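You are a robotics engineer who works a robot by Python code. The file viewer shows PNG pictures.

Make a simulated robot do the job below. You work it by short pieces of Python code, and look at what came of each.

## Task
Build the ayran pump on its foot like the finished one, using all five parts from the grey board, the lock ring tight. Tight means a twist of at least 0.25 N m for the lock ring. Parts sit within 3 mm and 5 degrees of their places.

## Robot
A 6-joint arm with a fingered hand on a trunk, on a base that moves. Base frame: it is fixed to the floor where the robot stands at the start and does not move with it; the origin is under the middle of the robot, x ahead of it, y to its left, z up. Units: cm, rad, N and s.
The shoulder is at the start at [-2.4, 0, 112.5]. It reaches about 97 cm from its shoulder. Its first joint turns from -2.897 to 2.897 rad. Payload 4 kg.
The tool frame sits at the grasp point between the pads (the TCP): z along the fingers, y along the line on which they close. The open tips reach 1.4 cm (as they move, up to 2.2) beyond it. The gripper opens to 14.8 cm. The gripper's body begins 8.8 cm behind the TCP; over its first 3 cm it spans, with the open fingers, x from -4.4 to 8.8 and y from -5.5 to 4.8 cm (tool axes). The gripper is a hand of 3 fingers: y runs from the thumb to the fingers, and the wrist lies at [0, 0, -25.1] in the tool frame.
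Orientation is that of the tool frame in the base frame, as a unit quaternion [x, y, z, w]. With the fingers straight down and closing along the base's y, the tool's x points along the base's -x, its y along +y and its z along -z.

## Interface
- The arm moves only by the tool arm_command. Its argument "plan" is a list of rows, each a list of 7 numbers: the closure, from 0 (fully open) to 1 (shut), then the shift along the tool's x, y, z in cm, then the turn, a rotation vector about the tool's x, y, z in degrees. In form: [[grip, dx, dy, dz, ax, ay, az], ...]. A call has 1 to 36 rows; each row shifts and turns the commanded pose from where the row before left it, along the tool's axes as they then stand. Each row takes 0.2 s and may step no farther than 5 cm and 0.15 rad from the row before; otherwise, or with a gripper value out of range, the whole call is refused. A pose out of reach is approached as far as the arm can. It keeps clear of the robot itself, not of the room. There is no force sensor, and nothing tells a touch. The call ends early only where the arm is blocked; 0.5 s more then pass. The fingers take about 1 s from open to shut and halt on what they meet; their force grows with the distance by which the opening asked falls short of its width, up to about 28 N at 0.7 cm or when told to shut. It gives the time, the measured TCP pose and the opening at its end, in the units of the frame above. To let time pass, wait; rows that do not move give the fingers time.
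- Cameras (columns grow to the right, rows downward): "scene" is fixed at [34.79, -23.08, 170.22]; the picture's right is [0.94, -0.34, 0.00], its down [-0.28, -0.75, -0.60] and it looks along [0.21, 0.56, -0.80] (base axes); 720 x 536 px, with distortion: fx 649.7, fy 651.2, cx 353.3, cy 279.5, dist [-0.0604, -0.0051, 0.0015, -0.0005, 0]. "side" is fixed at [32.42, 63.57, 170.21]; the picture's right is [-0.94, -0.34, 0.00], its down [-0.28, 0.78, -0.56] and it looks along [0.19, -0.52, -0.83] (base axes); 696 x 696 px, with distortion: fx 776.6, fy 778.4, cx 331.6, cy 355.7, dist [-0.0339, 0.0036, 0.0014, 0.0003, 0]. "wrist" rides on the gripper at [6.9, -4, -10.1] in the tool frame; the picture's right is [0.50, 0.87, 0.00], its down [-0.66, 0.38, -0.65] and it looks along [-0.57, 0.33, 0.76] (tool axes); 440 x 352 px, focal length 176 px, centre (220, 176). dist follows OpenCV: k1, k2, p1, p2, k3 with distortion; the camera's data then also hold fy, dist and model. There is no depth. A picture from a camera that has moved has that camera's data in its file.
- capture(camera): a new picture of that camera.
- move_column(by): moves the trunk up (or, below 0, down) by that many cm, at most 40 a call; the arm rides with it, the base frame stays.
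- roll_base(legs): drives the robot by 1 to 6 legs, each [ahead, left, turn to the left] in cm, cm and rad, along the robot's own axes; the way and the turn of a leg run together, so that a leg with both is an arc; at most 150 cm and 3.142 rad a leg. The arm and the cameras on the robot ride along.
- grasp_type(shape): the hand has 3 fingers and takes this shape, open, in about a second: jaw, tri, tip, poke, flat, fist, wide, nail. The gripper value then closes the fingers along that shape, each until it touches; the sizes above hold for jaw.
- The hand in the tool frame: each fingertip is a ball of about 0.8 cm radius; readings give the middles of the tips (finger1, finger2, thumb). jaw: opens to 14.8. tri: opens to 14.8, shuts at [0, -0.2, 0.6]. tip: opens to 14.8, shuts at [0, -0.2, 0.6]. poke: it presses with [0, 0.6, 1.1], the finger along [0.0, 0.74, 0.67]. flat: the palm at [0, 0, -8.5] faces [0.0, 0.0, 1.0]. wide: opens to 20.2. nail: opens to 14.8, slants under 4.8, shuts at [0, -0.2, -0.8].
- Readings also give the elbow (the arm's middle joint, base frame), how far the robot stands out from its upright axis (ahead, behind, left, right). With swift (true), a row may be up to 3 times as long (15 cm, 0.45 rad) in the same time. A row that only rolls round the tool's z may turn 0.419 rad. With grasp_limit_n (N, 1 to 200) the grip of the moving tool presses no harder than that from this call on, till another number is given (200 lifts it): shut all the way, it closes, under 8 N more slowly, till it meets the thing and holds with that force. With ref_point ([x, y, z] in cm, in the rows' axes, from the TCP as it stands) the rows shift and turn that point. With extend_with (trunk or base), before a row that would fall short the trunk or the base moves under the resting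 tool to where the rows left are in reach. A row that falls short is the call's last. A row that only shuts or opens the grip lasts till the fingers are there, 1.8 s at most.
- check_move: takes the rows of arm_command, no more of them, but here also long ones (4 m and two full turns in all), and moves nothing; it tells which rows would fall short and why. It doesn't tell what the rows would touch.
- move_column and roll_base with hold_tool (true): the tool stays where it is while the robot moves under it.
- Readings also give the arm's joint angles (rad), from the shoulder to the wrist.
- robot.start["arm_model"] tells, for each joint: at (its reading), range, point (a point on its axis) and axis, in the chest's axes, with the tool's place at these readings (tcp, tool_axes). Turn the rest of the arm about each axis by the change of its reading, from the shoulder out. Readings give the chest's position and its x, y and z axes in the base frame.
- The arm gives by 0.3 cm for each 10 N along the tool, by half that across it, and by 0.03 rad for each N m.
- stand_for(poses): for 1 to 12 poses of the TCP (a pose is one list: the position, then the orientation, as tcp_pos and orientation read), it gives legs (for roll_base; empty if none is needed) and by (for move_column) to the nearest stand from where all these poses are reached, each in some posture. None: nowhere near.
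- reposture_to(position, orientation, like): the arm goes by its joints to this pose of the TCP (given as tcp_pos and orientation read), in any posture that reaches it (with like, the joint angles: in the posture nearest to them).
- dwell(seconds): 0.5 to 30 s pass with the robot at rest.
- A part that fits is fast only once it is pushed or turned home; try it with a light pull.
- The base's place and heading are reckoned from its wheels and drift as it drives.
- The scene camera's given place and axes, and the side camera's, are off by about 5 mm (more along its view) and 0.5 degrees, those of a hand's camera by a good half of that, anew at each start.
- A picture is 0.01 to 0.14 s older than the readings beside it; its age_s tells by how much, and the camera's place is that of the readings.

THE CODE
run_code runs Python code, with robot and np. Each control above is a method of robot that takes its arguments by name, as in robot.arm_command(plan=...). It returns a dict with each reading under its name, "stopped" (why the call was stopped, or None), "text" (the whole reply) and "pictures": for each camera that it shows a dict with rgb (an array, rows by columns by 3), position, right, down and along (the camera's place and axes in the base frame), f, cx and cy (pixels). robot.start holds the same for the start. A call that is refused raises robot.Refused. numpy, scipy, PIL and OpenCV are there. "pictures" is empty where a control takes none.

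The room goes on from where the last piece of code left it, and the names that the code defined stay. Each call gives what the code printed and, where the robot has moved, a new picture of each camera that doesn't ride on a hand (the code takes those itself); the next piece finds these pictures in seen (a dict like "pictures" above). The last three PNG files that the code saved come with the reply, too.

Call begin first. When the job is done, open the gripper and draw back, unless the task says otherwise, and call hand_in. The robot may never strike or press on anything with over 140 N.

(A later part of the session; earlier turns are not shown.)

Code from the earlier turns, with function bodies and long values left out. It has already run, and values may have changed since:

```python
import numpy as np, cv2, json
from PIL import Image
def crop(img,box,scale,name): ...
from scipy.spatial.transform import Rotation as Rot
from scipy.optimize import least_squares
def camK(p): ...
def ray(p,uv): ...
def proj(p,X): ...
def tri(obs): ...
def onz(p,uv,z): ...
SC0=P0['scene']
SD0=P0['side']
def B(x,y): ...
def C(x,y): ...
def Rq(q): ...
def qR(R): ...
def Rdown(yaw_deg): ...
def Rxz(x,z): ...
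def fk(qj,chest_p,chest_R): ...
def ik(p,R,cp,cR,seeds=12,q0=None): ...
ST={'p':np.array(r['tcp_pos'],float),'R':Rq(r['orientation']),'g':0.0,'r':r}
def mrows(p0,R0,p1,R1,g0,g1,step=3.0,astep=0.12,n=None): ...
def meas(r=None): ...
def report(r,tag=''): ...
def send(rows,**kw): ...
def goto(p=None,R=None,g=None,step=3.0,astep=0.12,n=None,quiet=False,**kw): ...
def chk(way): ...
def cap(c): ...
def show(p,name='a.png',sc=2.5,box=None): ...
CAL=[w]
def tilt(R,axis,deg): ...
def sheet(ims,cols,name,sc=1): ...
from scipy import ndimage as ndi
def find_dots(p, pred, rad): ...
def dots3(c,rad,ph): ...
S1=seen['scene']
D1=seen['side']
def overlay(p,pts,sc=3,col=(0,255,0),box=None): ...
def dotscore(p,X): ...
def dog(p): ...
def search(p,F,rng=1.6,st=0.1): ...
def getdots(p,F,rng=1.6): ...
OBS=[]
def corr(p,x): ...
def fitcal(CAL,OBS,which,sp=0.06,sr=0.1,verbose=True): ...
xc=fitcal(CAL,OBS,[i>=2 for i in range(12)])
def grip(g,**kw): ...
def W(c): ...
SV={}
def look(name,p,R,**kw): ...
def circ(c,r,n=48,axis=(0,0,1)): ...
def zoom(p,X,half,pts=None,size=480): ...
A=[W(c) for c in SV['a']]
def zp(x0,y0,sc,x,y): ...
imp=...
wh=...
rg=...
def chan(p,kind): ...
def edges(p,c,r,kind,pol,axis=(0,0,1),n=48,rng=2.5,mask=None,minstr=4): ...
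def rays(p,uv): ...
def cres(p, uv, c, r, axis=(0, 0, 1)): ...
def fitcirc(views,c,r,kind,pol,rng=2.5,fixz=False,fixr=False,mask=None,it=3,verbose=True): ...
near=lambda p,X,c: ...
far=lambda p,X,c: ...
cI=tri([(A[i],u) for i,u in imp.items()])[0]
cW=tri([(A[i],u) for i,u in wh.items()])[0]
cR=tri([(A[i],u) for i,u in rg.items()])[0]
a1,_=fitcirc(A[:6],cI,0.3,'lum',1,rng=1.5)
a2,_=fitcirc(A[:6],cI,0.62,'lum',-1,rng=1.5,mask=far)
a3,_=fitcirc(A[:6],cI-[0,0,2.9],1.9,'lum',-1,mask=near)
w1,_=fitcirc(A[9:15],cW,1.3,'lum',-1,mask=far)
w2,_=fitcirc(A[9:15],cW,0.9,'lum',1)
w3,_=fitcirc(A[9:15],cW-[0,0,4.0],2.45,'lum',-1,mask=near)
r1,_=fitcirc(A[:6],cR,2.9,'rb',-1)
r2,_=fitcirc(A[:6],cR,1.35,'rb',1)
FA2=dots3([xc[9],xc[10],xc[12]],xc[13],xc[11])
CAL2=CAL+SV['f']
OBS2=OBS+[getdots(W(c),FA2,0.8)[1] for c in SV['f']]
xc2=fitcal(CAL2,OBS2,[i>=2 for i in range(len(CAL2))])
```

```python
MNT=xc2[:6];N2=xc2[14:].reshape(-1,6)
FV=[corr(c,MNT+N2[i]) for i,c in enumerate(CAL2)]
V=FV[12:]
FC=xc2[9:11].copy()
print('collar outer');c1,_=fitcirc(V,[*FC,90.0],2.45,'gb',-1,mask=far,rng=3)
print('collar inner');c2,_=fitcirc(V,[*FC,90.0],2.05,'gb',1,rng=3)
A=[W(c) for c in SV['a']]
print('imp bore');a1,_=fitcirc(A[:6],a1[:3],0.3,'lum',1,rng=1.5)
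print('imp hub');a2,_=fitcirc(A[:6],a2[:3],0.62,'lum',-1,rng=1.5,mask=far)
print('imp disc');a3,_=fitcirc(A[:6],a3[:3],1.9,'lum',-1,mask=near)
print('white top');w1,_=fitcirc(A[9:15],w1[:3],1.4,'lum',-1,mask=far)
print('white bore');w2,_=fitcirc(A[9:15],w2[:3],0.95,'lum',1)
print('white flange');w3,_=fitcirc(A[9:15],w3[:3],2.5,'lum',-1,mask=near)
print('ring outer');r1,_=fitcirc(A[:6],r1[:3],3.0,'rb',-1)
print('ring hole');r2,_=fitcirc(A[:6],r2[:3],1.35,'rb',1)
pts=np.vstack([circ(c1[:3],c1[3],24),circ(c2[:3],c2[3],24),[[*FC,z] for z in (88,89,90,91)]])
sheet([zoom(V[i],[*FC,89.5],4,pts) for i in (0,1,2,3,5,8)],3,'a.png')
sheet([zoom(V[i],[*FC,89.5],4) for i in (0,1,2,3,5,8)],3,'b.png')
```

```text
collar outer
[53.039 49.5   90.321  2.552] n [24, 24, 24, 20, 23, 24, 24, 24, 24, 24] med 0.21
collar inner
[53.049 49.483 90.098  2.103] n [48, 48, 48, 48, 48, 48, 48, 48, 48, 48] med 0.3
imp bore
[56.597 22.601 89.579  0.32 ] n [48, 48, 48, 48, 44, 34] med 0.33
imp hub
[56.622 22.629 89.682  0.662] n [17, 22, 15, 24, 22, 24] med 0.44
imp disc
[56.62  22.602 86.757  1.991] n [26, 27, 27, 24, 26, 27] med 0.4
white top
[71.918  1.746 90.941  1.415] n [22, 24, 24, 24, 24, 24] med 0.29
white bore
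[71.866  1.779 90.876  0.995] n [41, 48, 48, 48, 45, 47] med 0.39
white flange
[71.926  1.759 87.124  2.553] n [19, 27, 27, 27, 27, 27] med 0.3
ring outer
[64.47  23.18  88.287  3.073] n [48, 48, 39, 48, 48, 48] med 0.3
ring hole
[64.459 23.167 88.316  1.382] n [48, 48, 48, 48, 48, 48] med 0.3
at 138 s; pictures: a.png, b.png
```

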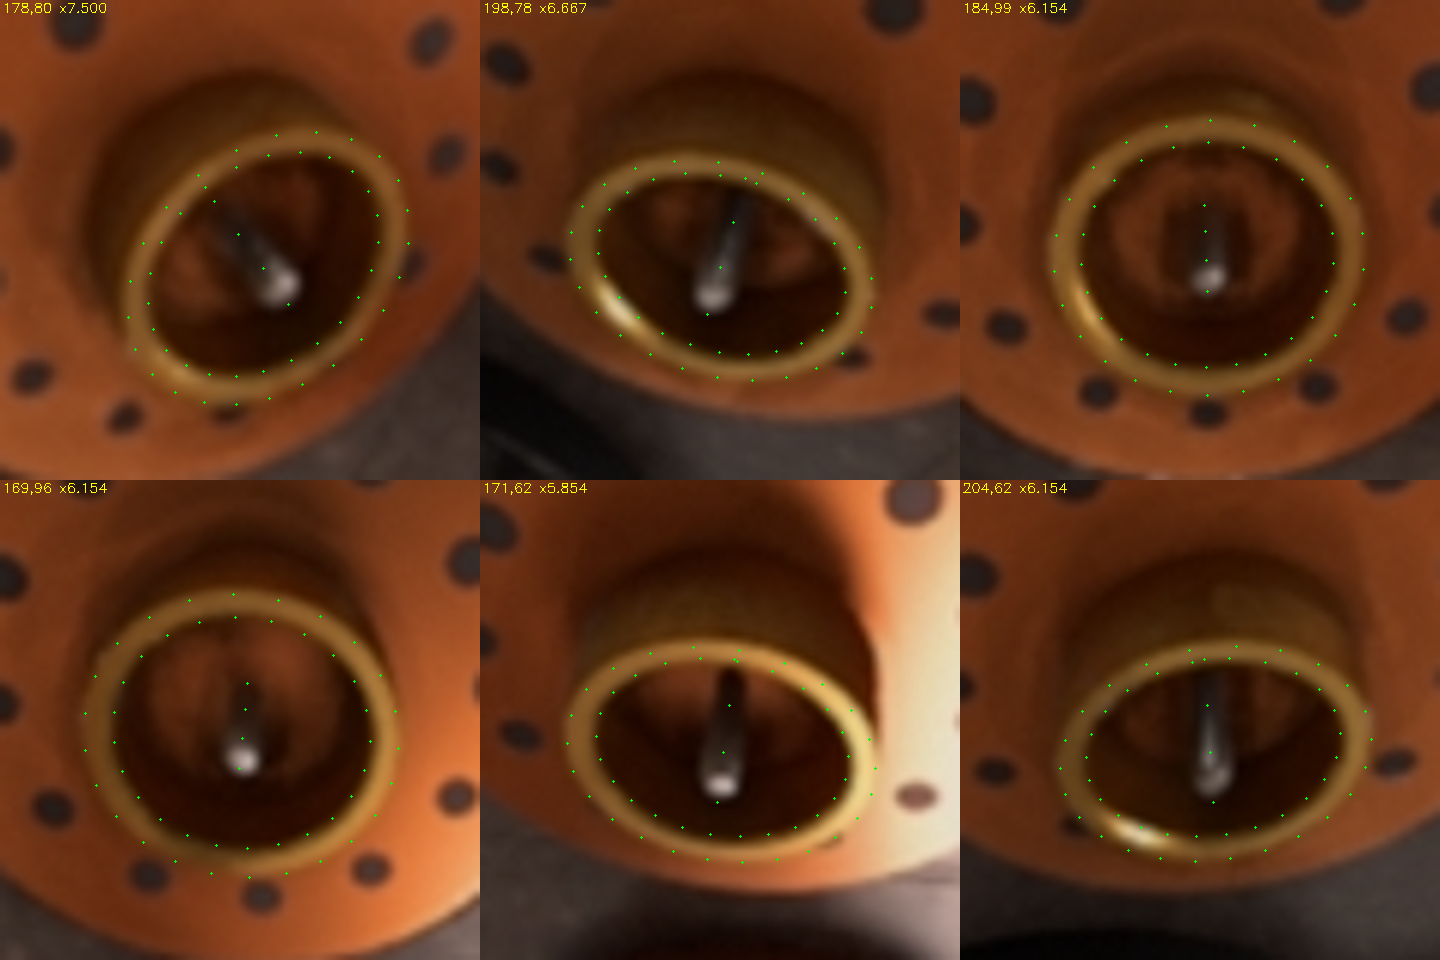

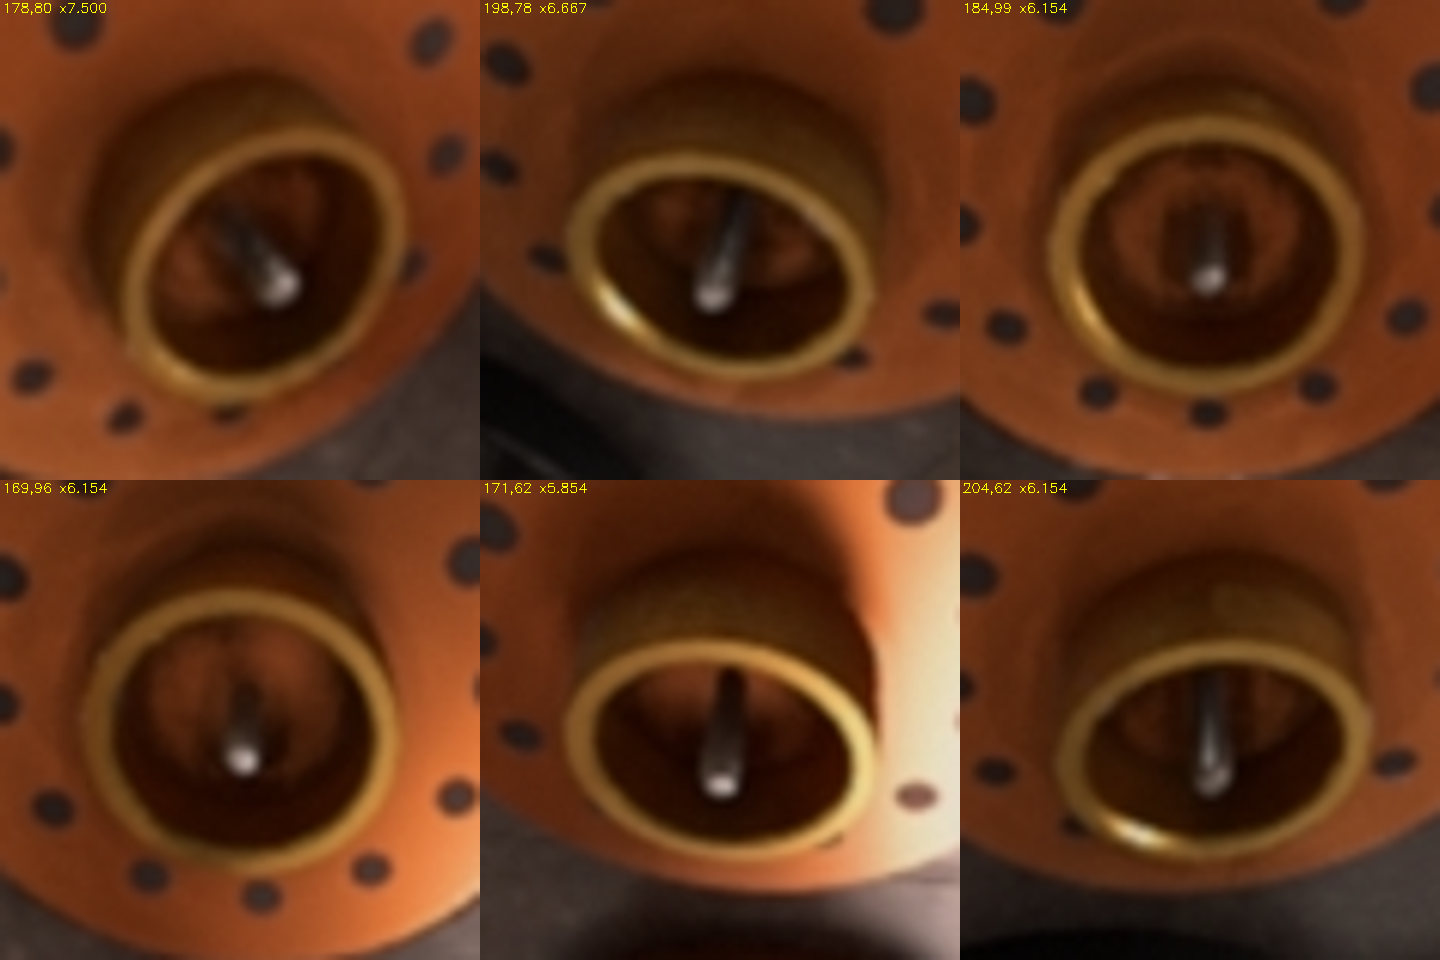

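```python
FB2=dots3([xc2[6],xc2[7],xc2[12]],xc2[13],xc2[8]);FA2=dots3([xc2[9],xc2[10],xc2[12]],xc2[13],xc2[11])
def fixdots(p,F):
    o=search(p,F,1.6);pr=proj(p,F+o);rad=0.38*p['f']/((F-p['position'])@p['along']);return find_dots(p,pr,rad)
LM=np.array([[56.61,22.61,89.63],[71.9,1.76,90.92],[64.465,23.175,88.3]])
FX={}
for nm,p0,p1,uv in [('scene',SC0,S1,[B(359,378),B(857,642),B(498,339)]),('side',SD0,D1,[C(598,597),C(468,108),C(421,568)])]:
    u0=fixdots(p0,FB2);u1=fixdots(p1,FA2);print(np.isfinite(u0[:,0]).sum(),np.isfinite(u1[:,0]).sum())
    x=np.zeros(6);ER=EW=np.zeros((0,2))
    for it in range(3):
        def f(x):
            q=corr(p0,x)
            return np.r_[np.nan_to_num(proj(q,FB2)-u0).ravel()/0.6,np.nan_to_num(proj(q,FA2)-u1).ravel()/0.4,(proj(q,LM)-np.array(uv)).ravel()/0.4,cres(q,ER,r1[:3],r1[3])/0.8,cres(q,EW,w2[:3],w2[3])/0.8,x[:3]/0.7,x[3:]/0.01]
        rr=least_squares(f,x,loss='soft_l1');x=rr.x
        ER=edges(corr(p0,x),r1[:3],r1[3],'rb',-1,rng=1.5);EW=edges(corr(p0,x),w2[:3],w2[3],'lum',1,rng=1.5)
    FX[nm]=x;q=corr(p0,x);print(nm,x[:3],np.degrees(x[3:]),np.nanmean(proj(q,FB2)-u0,0),np.nanmean(proj(q,FA2)-u1,0),(proj(q,LM)-np.array(uv)).ravel())
def SCN(p): return corr(p,FX['scene'])
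def SID(p): return corr(p,FX['side'])
SC0c,SD0c=SCN(SC0),SID(SD0)
pts_={'tube end collar':(B(668,272),C(201,515)),'tube end':(B(873,535),C(331,205)),'collar':(B(686,297),C(215,478)),
'b1':(B(237,342),C(652,780)),'b2':(B(657,157),C(34,657)),'b3':(B(1072,662),C(307,62)),'b4':(B(600,932),C(829,146)),
'neck socket':(B(683,617),C(545,255)),'neck nozzle':(B(528,643),C(682,322)),'pin':(B(166,117),C(496,1032))}
for k,(a,b) in pts_.items(): print(k,*tri([(SC0c,a),(SD0c,b)]))
# finished pump
c0=onz(SC0c,(265,152),88.45);best=None
for ph in np.radians(np.arange(0,30,3)):
    F=dots3(c0,4.416,ph);o=search(SC0c,F,1.5);uv=proj(SC0c,F+o);v=ndi.map_coordinates(dog(SC0c),[uv[:,1],uv[:,0]],order=1).clip(-25,5).sum()
    if best is None or v<best[0]: best=(v,ph,c0+o)
print(best);GC=best[2][:2]
pts=np.vstack([dots3(best[2],4.416,best[1]),circ([*GC,90.9],3.07,24),circ([*GC,94.6],1.4,16),[[*GC,z] for z in range(88,118)]])
Image.fromarray(np.hstack([zoom(SC0c,[*GC,92],8,pts,700),zoom(SC0c,[GC[0]+2,GC[1],110],8,pts,700)])).save('a.png')
Image.fromarray(np.hstack([zoom(V[5],[*GC,92],8,pts,700),zoom(V[0],[*GC,92],8,pts,700)])).save('b.png')
```

```text
12 8
scene [0.049 0.16  0.05 ] [-0.439  0.31   0.318] [ 0.072 -0.004] [-0.071 -0.04 ] [-0.42   0.515 -0.098  0.568  0.063  0.179]
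12 12
side [ 0.368  0.073 -0.265] [0.34  0.327 0.132] [ 0.011 -0.273] [0.016 0.005] [ 0.44   0.396  0.026  0.977 -0.094  0.282]
tube end collar [74.315 23.964 88.328] [0.07, 0.07]
tube end [76.635  7.126 88.379] [0.02, 0.02]
collar [74.492 22.204 88.457] [0.01, 0.01]
b1 [52.274 28.2   87.082] [0.08, 0.08]
b2 [77.997 31.812 87.076] [0.04, 0.04]
b3 [82.515 -1.353 87.23 ] [0.04, 0.04]
b4 [56.812 -4.842 87.31 ] [0.01, 0.01]
neck socket [66.254  6.461 88.391] [0.01, 0.01]
neck nozzle [59.098  7.762 88.278] [0.01, 0.01]
pin [52.798 40.696 90.594] [0.01, 0.01]
(np.float64(-227.30983401560164), np.float64(0.0), array([49.743, 68.354, 88.45 ]))
at 138 s; pictures: a.png, b.png
```

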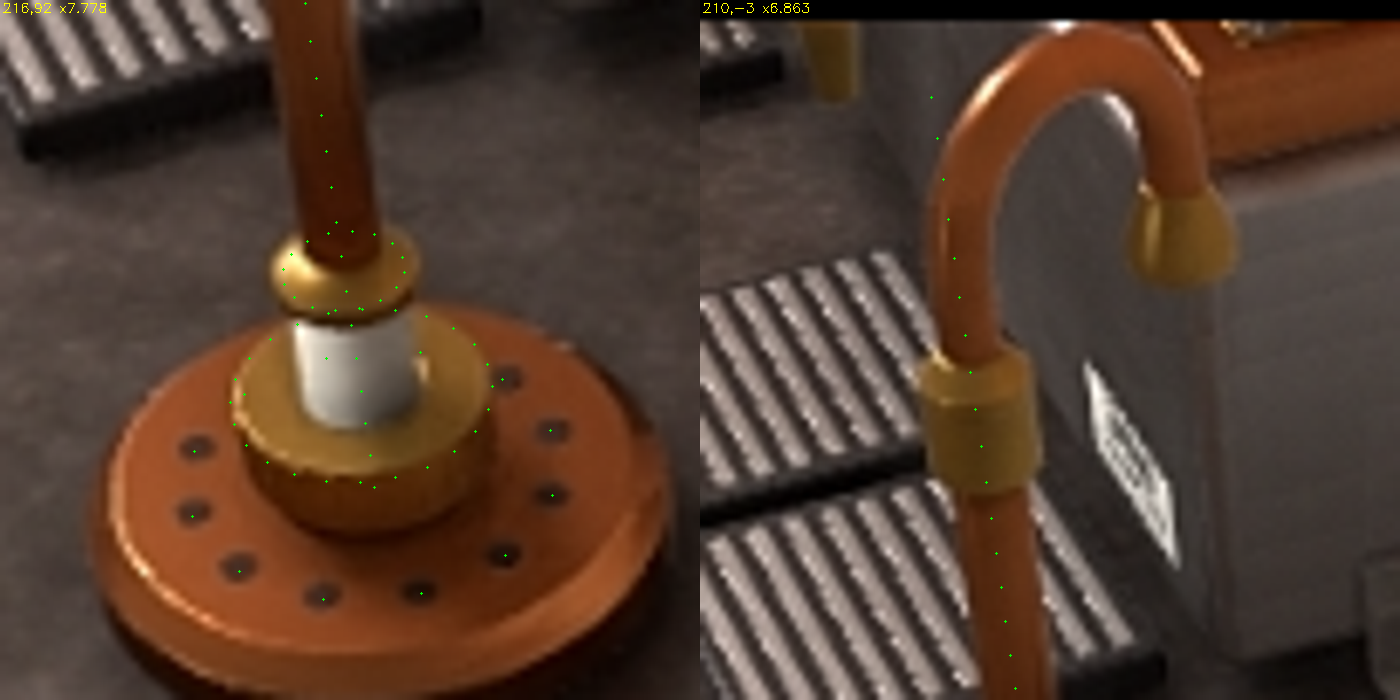

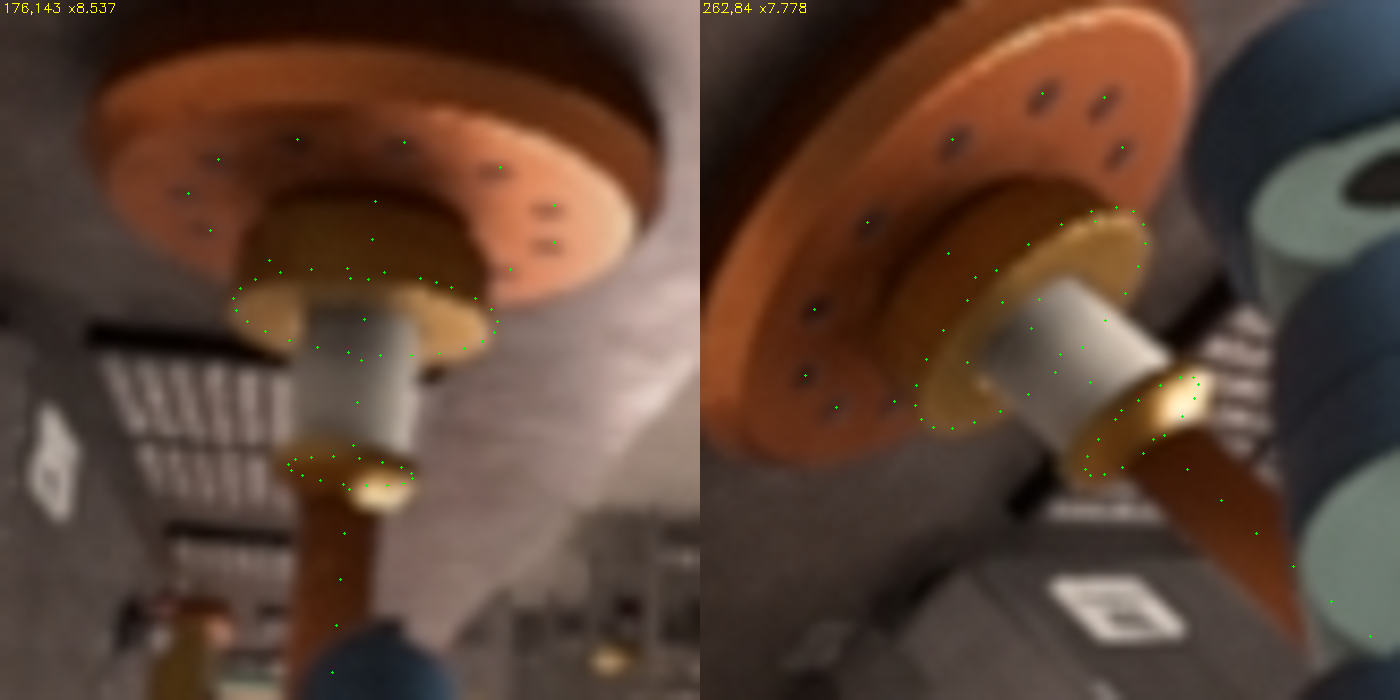

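```python
IMP=np.array([56.61,22.61,89.63])
# vane tip height
for i,uv in [(4,zp(224,-4,5.455,825,765)),(5,zp(116,3,5.581,1097,720)),(3,zp(261,106,7.742,362,612)),(2,zp(184,92,7.273,1100,287)),(0,zp(188,93,7.273,292,337))]:
    print([(z,round(np.linalg.norm(onz(A[i],uv,z)[:2]-IMP[:2]),2)) for z in (87.4,87.7,88.0,88.3)])
def settle(p,R=None,tol=0.06,n=3):
    """go there, and correct the aim by the measured error"""
    p=np.array(p,float);goto(p,R,quiet=True)
    return ST['r']
goto([54,30,101],Rdown(0),quiet=True)
grip(0.76)
goto([IMP[0],IMP[1],93],Rdown(0));r=robot.dwell(seconds=0.5);ST['r']=r;report(r)
c=W(cap('wrist'))
x,_=fitcirc([c],IMP,0.32,'lum',1,rng=1.5,fixz=True,fixr=True);x,_=fitcirc([c],a3[:3],a3[3],'lum',-1,fixz=True,fixr=True,mask=near)
show(c)
```

```text
[(87.4, np.float64(2.01)), (87.7, np.float64(1.91)), (88.0, np.float64(1.82)), (88.3, np.float64(1.72))]
[(87.4, np.float64(1.9)), (87.7, np.float64(1.8)), (88.0, np.float64(1.69)), (88.3, np.float64(1.59))]
[(87.4, np.float64(1.99)), (87.7, np.float64(1.93)), (88.0, np.float64(1.89)), (88.3, np.float64(1.87))]
[(87.4, np.float64(2.05)), (87.7, np.float64(1.92)), (88.0, np.float64(1.81)), (88.3, np.float64(1.7))]
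[(87.4, np.float64(2.13)), (87.7, np.float64(1.97)), (88.0, np.float64(1.81)), (88.3, np.float64(1.66))]
 t 142.7 pos [56.65 22.59 93.01] err [ 0.04 -0.02  0.01] rerr [0.229 0.115 0.   ] w 3.5 q [-0.295  0.374  0.     2.002 -0.059  0.641 -1.23 ] 
 t 143.2 pos [56.63 22.62 93.03] err [0.02 0.01 0.03] rerr [0. 0. 0.] w 3.5 q [-0.297  0.374  0.     2.004 -0.065  0.639 -1.225] 
[56.503 22.629 89.63   0.32 ] n [48] med 0.1
[56.554 22.634 86.757  1.991] n [27] med 0.2
at 143 s; pictures: scene, side, a.png
```

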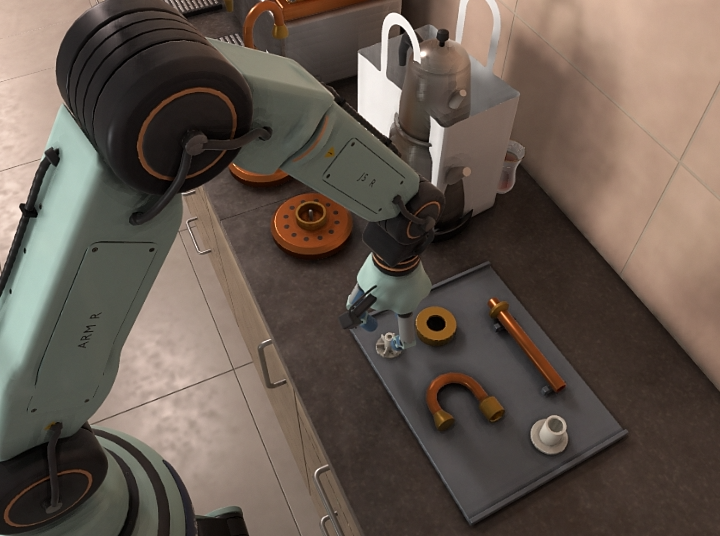

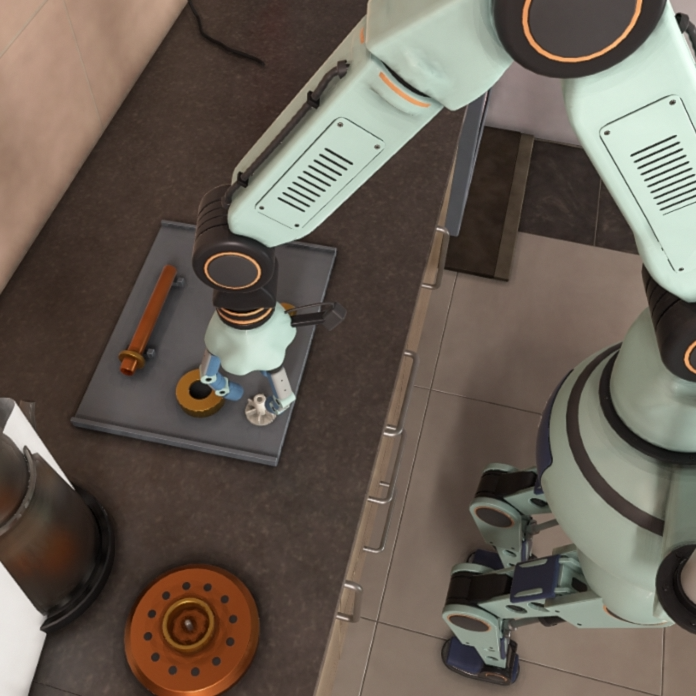

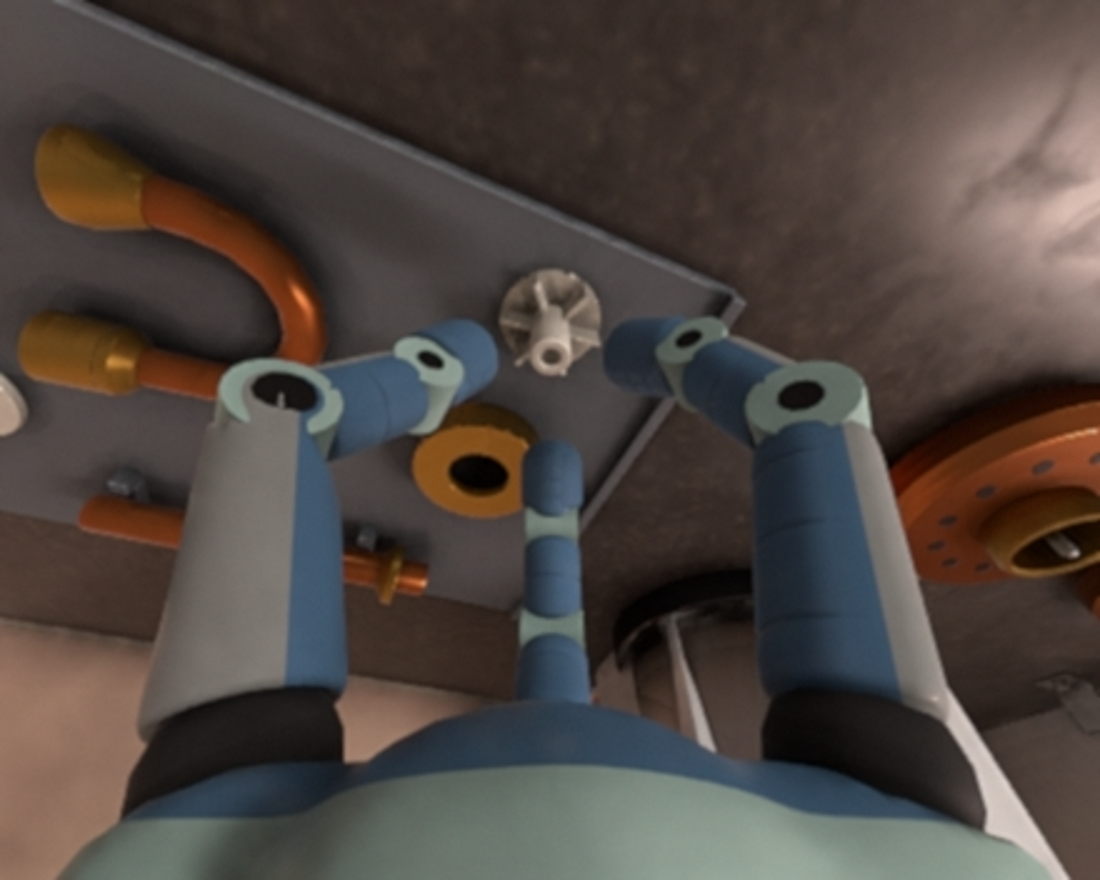

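```python
goto([56.59,22.62,89.7],step=1.0);r=robot.dwell(seconds=0.5);ST['r']=r;report(r)
cpre=W(cap('wrist'))
r=grip(1.0,grasp_limit_n=7);r=robot.dwell(seconds=0.5);ST['r']=r;report(r);print(r['fingertips'])
cg=W(cap('wrist'))
sheet([zoom(cpre,IMP-[0,0,1],4,size=600),zoom(cg,IMP-[0,0,1],4,size=600)],2,'a.png')
```

```text
t 144.4 pos [56.64 22.5  89.66] err [ 0.05 -0.12 -0.04] rerr [0. 0. 0.] w 3.5 q [-0.293  0.443  0.     2.012 -0.072  0.559 -1.218] 
 t 144.9 pos [56.63 22.5  89.68] err [ 0.04 -0.12 -0.02] rerr [0. 0. 0.] w 3.5 q [-0.293  0.443  0.     2.012 -0.072  0.559 -1.218] 
 t 147.1 pos [56.63 22.5  89.69] err [ 0.04 -0.12 -0.01] rerr [0. 0. 0.] w 1.09 q [-0.293  0.443  0.     2.012 -0.072  0.559 -1.218] 
[[1.09, 0.61, 0.57], [-1.03, 0.6, 0.66], [0.04, -1.36, 0.54]]
at 147 s; pictures: scene, side, a.png
```

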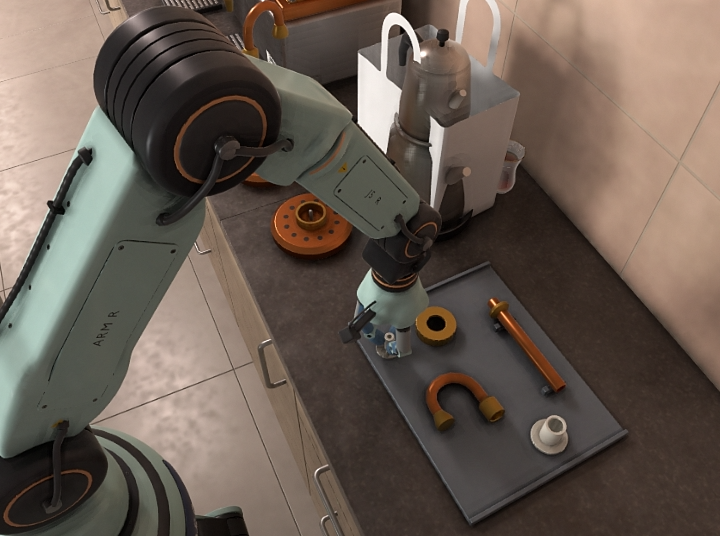

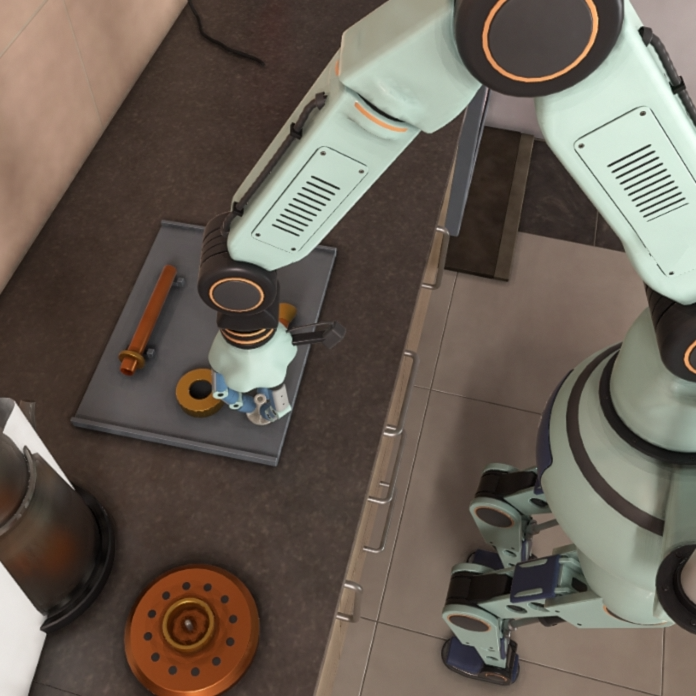

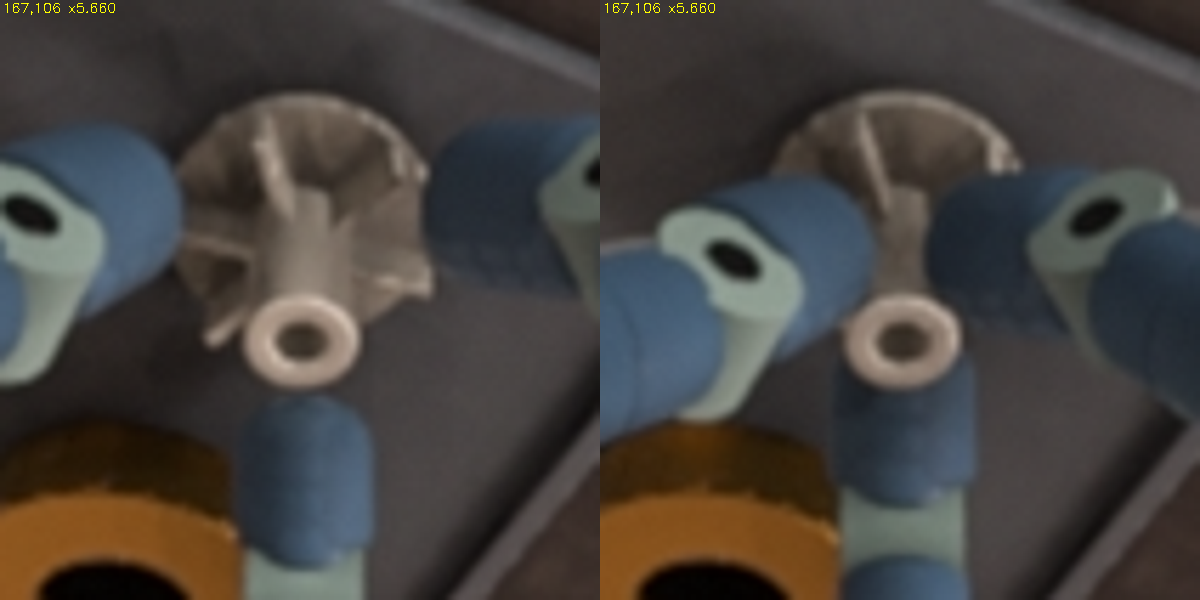

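```python
def tocam(p,X): K,d,R,c=camK(p);return (np.array(X)-c)@R.T
def fromcam(p,X): K,d,R,c=camK(p);return np.array(X)@R+c
def totool(p,X): return (np.array(X)-p['tcp'])@p['Rt']
def rest(t=0.5):
    r=robot.dwell(seconds=t);ST['r']=r;return r
near2=lambda p,X,c:(X-c)[:2]@(p['position']-c)[:2]>0.5*np.linalg.norm((X-c)[:2])*np.linalg.norm((p['position']-c)[:2])
for c in (cpre,cg):
    xt,_=fitcirc([c],IMP,0.32,'lum',1,rng=1.5,fixz=True,fixr=True);xo,_=fitcirc([c],IMP,0.65,'lum',-1,rng=1.5,fixz=True,mask=far);xb,_=fitcirc([c],a3[:3],a3[3],'lum',-1,fixz=True,fixr=True,mask=near2)
    print(totool(c,xt[:3]),totool(c,xb[:3]))
HT,HB=tocam(cg,xt[:3]),tocam(cg,xb[:3])
goto(ST['p']+[0,0,2],step=0.8,quiet=True);goto(ST['p']+[0,0,6],quiet=True)
goto([FC[0],FC[1],96.0]);rest()
c=W(cap('wrist'))
def footfix(c,F=None,rng=0.8,free_z=False,verbose=True):
    """correct this view's position so that the foot's dots fall on their model; returns corrected view and shift"""
    F=FA2 if F is None else F
    o,uv=getdots(c,F,rng);ok=np.isfinite(uv[:,0])
    ctr=F.mean(0)
    def f(x):
        G=(F-ctr)@Rot.from_rotvec([0,0,x[3]]).as_matrix().T+ctr+x[:3]
        return np.r_[(proj(c,G[ok])-uv[ok]).ravel()/0.15,x[2]/0.08]
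    r=least_squares(f,np.r_[o[:2],0,0],loss='soft_l1');x=r.x
    q=dict(c);q['position']=c['position']-x[:3]
    if verbose: print('foot seen at shift',x[:3],'turn deg',np.degrees(x[3]).round(2),'n',ok.sum(),'rms px',(np.sqrt(np.mean(r.fun**2))*0.15).round(2))
    return q,x
q,x=footfix(c)
print('top',fromcam(q,HT),'bottom',fromcam(q,HB),'foot',FC)
box=(167,106,273,212)
sheet([overlay(cg,[],5.66,box=box),overlay(c,[],5.66,box=box)],2,'a.png');show(c,'b.png')
```

```text
[56.527 22.51  89.63   0.32 ] n [48] med 0.1
[56.541 22.511 89.63   0.72 ] n [24] med 0.01
[56.537 22.514 86.757  1.991] n [16] med 0.1
[0.103 0.01  0.05 ] [0.093 0.014 2.923]
[56.528 22.53  89.63   0.32 ] n [48] med 0.1
[56.554 22.526 89.63   0.711] n [24] med 0.08
[56.527 22.433 86.757  1.991] n [16] med 0.01
[0.102 0.03  0.06 ] [ 0.103 -0.067  2.933]
 t 151.4 pos [53.17 49.62 95.93] err [ 0.121  0.149 -0.07 ] rerr [-0.115  0.    -0.115] w 1.06 q [-0.808  0.588  0.     1.546 -0.124  0.918 -0.691] 
foot seen at shift [ 0.056 -0.185  0.003] turn deg -0.05 n 7 rms px 0.04
top [53.069 49.626 96.132] bottom [53.064 49.53  93.259] foot [53.049 49.471]
at 152 s; pictures: scene, side, a.png, b.png
```

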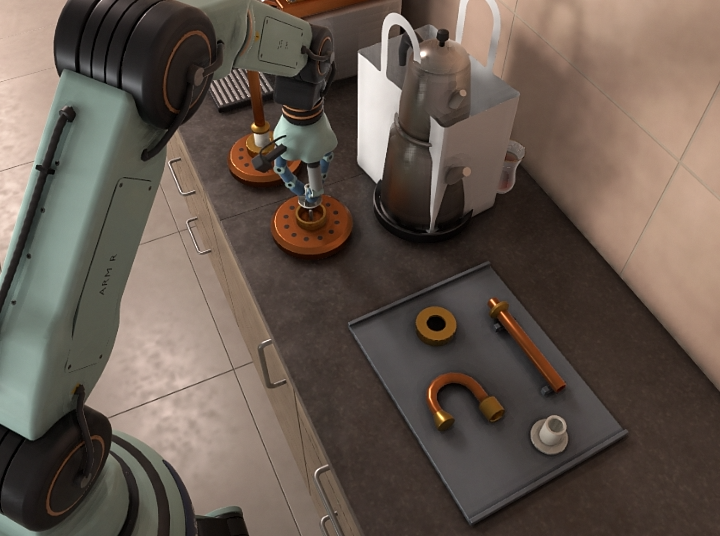

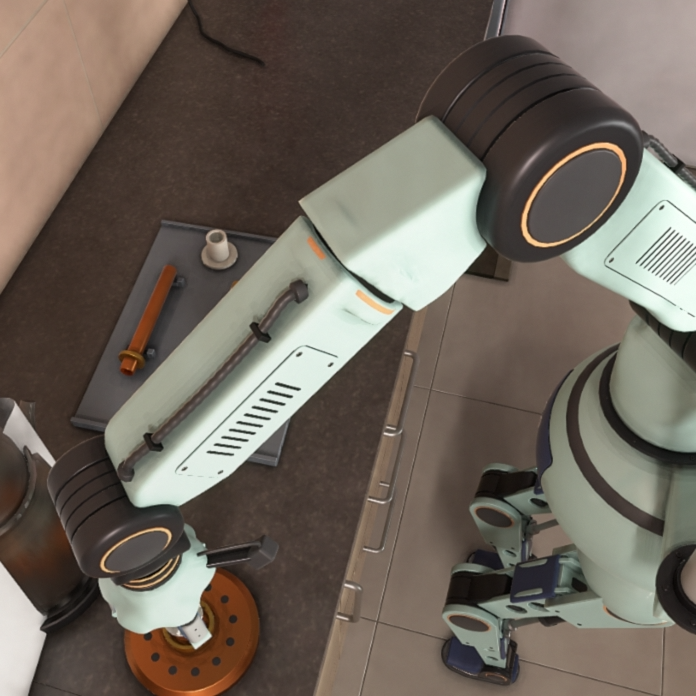

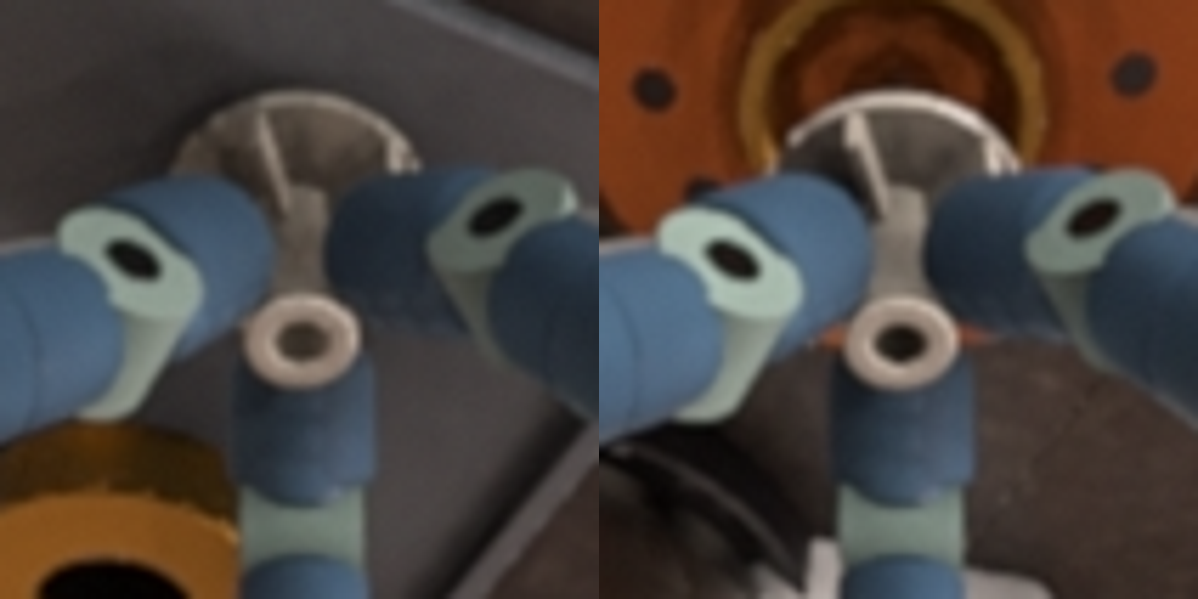

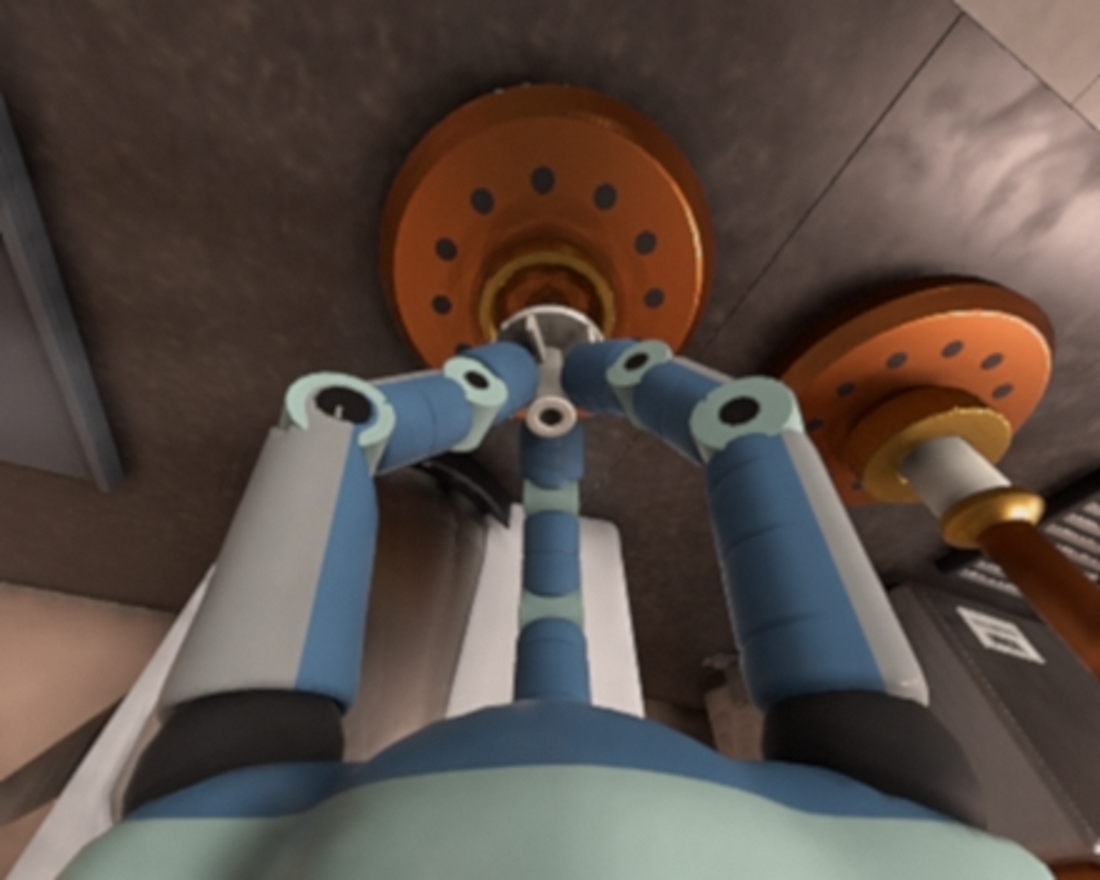

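```python
def state(H,F=None,verbose=True):
    rest();c=W(cap('wrist'));q,x=footfix(c,F,verbose=verbose);P=[fromcam(q,h) for h in H]
    if verbose: print('  cmd',ST['p'],'read',np.array(ST['r']['tcp_pos']),'part',*[np.r_[p[:2]-FC,p[2]] for p in P])
    return q,P
goto(ST['p']+[-0.02,-0.08,-2.0],step=1.0,quiet=True)
q,P=state([HT,HB])
e=FC-P[1][:2]
if np.linalg.norm(e)>0.05:
    goto(ST['p']+[e[0],e[1],0],quiet=True);q,P=state([HT,HB])
show(q,'a.png',4,(110,40,330,220))
```

```text
foot seen at shift [0.05  0.005 0.011] turn deg 0.09 n 7 rms px 0.04
  cmd [53.029 49.391 94.   ] read [53.06 49.49 94.15] part [-0.048 -0.092 94.196] [-0.051 -0.188 91.324]
foot seen at shift [-0.104 -0.044  0.014] turn deg 0.09 n 7 rms px 0.04
  cmd [53.08  49.578 94.   ] read [53.19 49.54 94.19] part [ 0.032  0.143 94.196] [ 0.03   0.047 91.323]
at 154 s; pictures: scene, side, a.png
```

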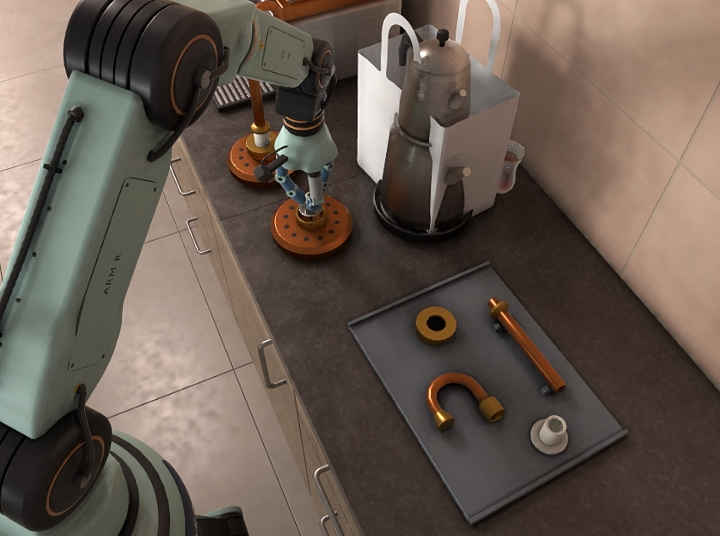

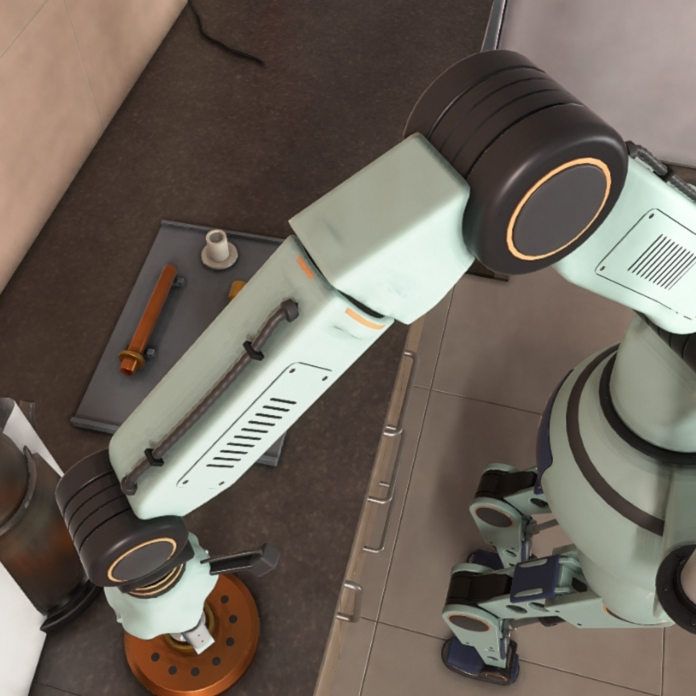

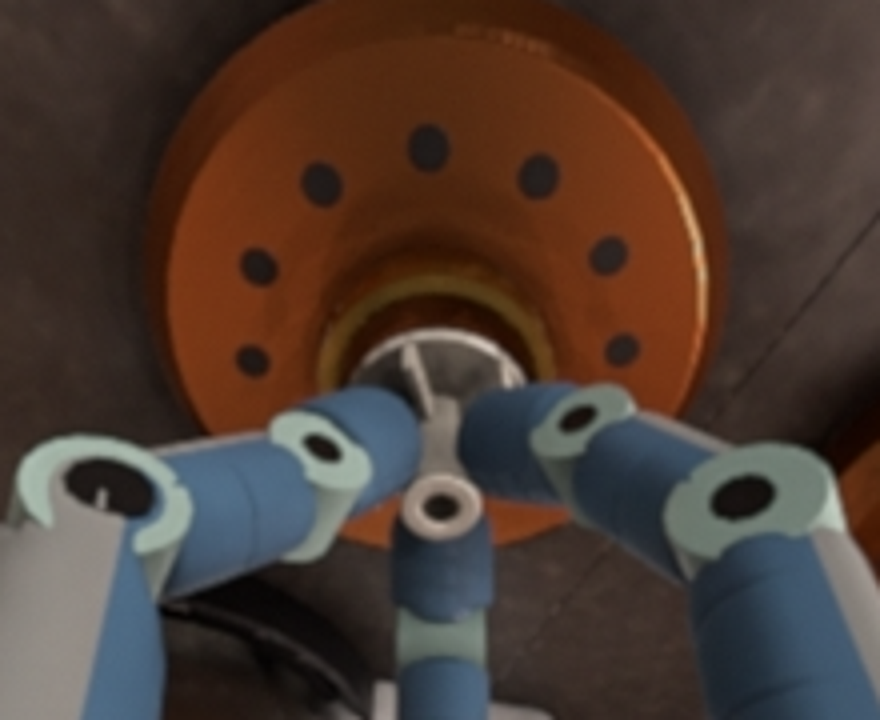

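```python
ims=[]
for k,dz in enumerate([0.5,0.5,0.5,0.5]):
    goto(ST['p']+[-0.01,-0.02,-dz],step=0.25,quiet=True)
    q,P=state([HT,HB])
    xt,_=fitcirc([q],P[0],0.32,'lum',1,rng=2.5,fixz=True,fixr=True,verbose=False);sl=proj(q,xt[:3])[0]-proj(q,P[0])[0];print('  slip px',sl, ST['r']['fingertips'])
    ims.append(overlay(q,[],4,box=(150,70,290,210)))
    if np.linalg.norm(sl)>1.2: break
sheet(ims,2,'a.png')
```

```text
foot seen at shift [ 0.001 -0.03   0.019] turn deg 0.06 n 6 rms px 0.04
  cmd [53.07  49.558 93.5  ] read [53.21 49.53 93.51] part [-0.004  0.057 93.613] [-0.006 -0.038 90.74 ]
  slip px [-0.276  0.446] [[0.96, 0.64, 0.67], [-1.03, 0.6, 0.66], [0.04, -1.36, 0.54]]
foot seen at shift [ 0.129 -0.005  0.088] turn deg -0.02 n 6 rms px 0.06
  cmd [53.06  49.538 93.   ] read [53.2  49.55 93.12] part [ 0.004  0.067 93.1  ] [-0.001 -0.026 90.227]
  slip px [-0.271  0.426] [[0.96, 0.64, 0.67], [-1.03, 0.6, 0.66], [0.04, -1.36, 0.54]]
foot seen at shift [ 0.05   0.038 -0.024] turn deg -0.0 n 6 rms px 0.05
  cmd [53.05  49.518 92.5  ] read [53.05 49.46 92.58] part [-0.018  0.029 92.665] [-0.022 -0.069 89.793]
  slip px [-0.33   0.458] [[0.96, 0.64, 0.67], [-1.03, 0.6, 0.66], [0.04, -1.36, 0.54]]
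foot seen at shift [-0.003 -0.049  0.009] turn deg -0.05 n 6 rms px 0.06
  cmd [53.04  49.498 92.   ] read [53.18 49.43 92.05] part [ 0.028  0.024 92.096] [ 0.026 -0.075 89.223]
  slip px [-0.417  0.557] [[0.96, 0.64, 0.67], [-1.03, 0.6, 0.66], [0.04, -1.36, 0.54]]
at 160 s; pictures: scene, side, a.png
```

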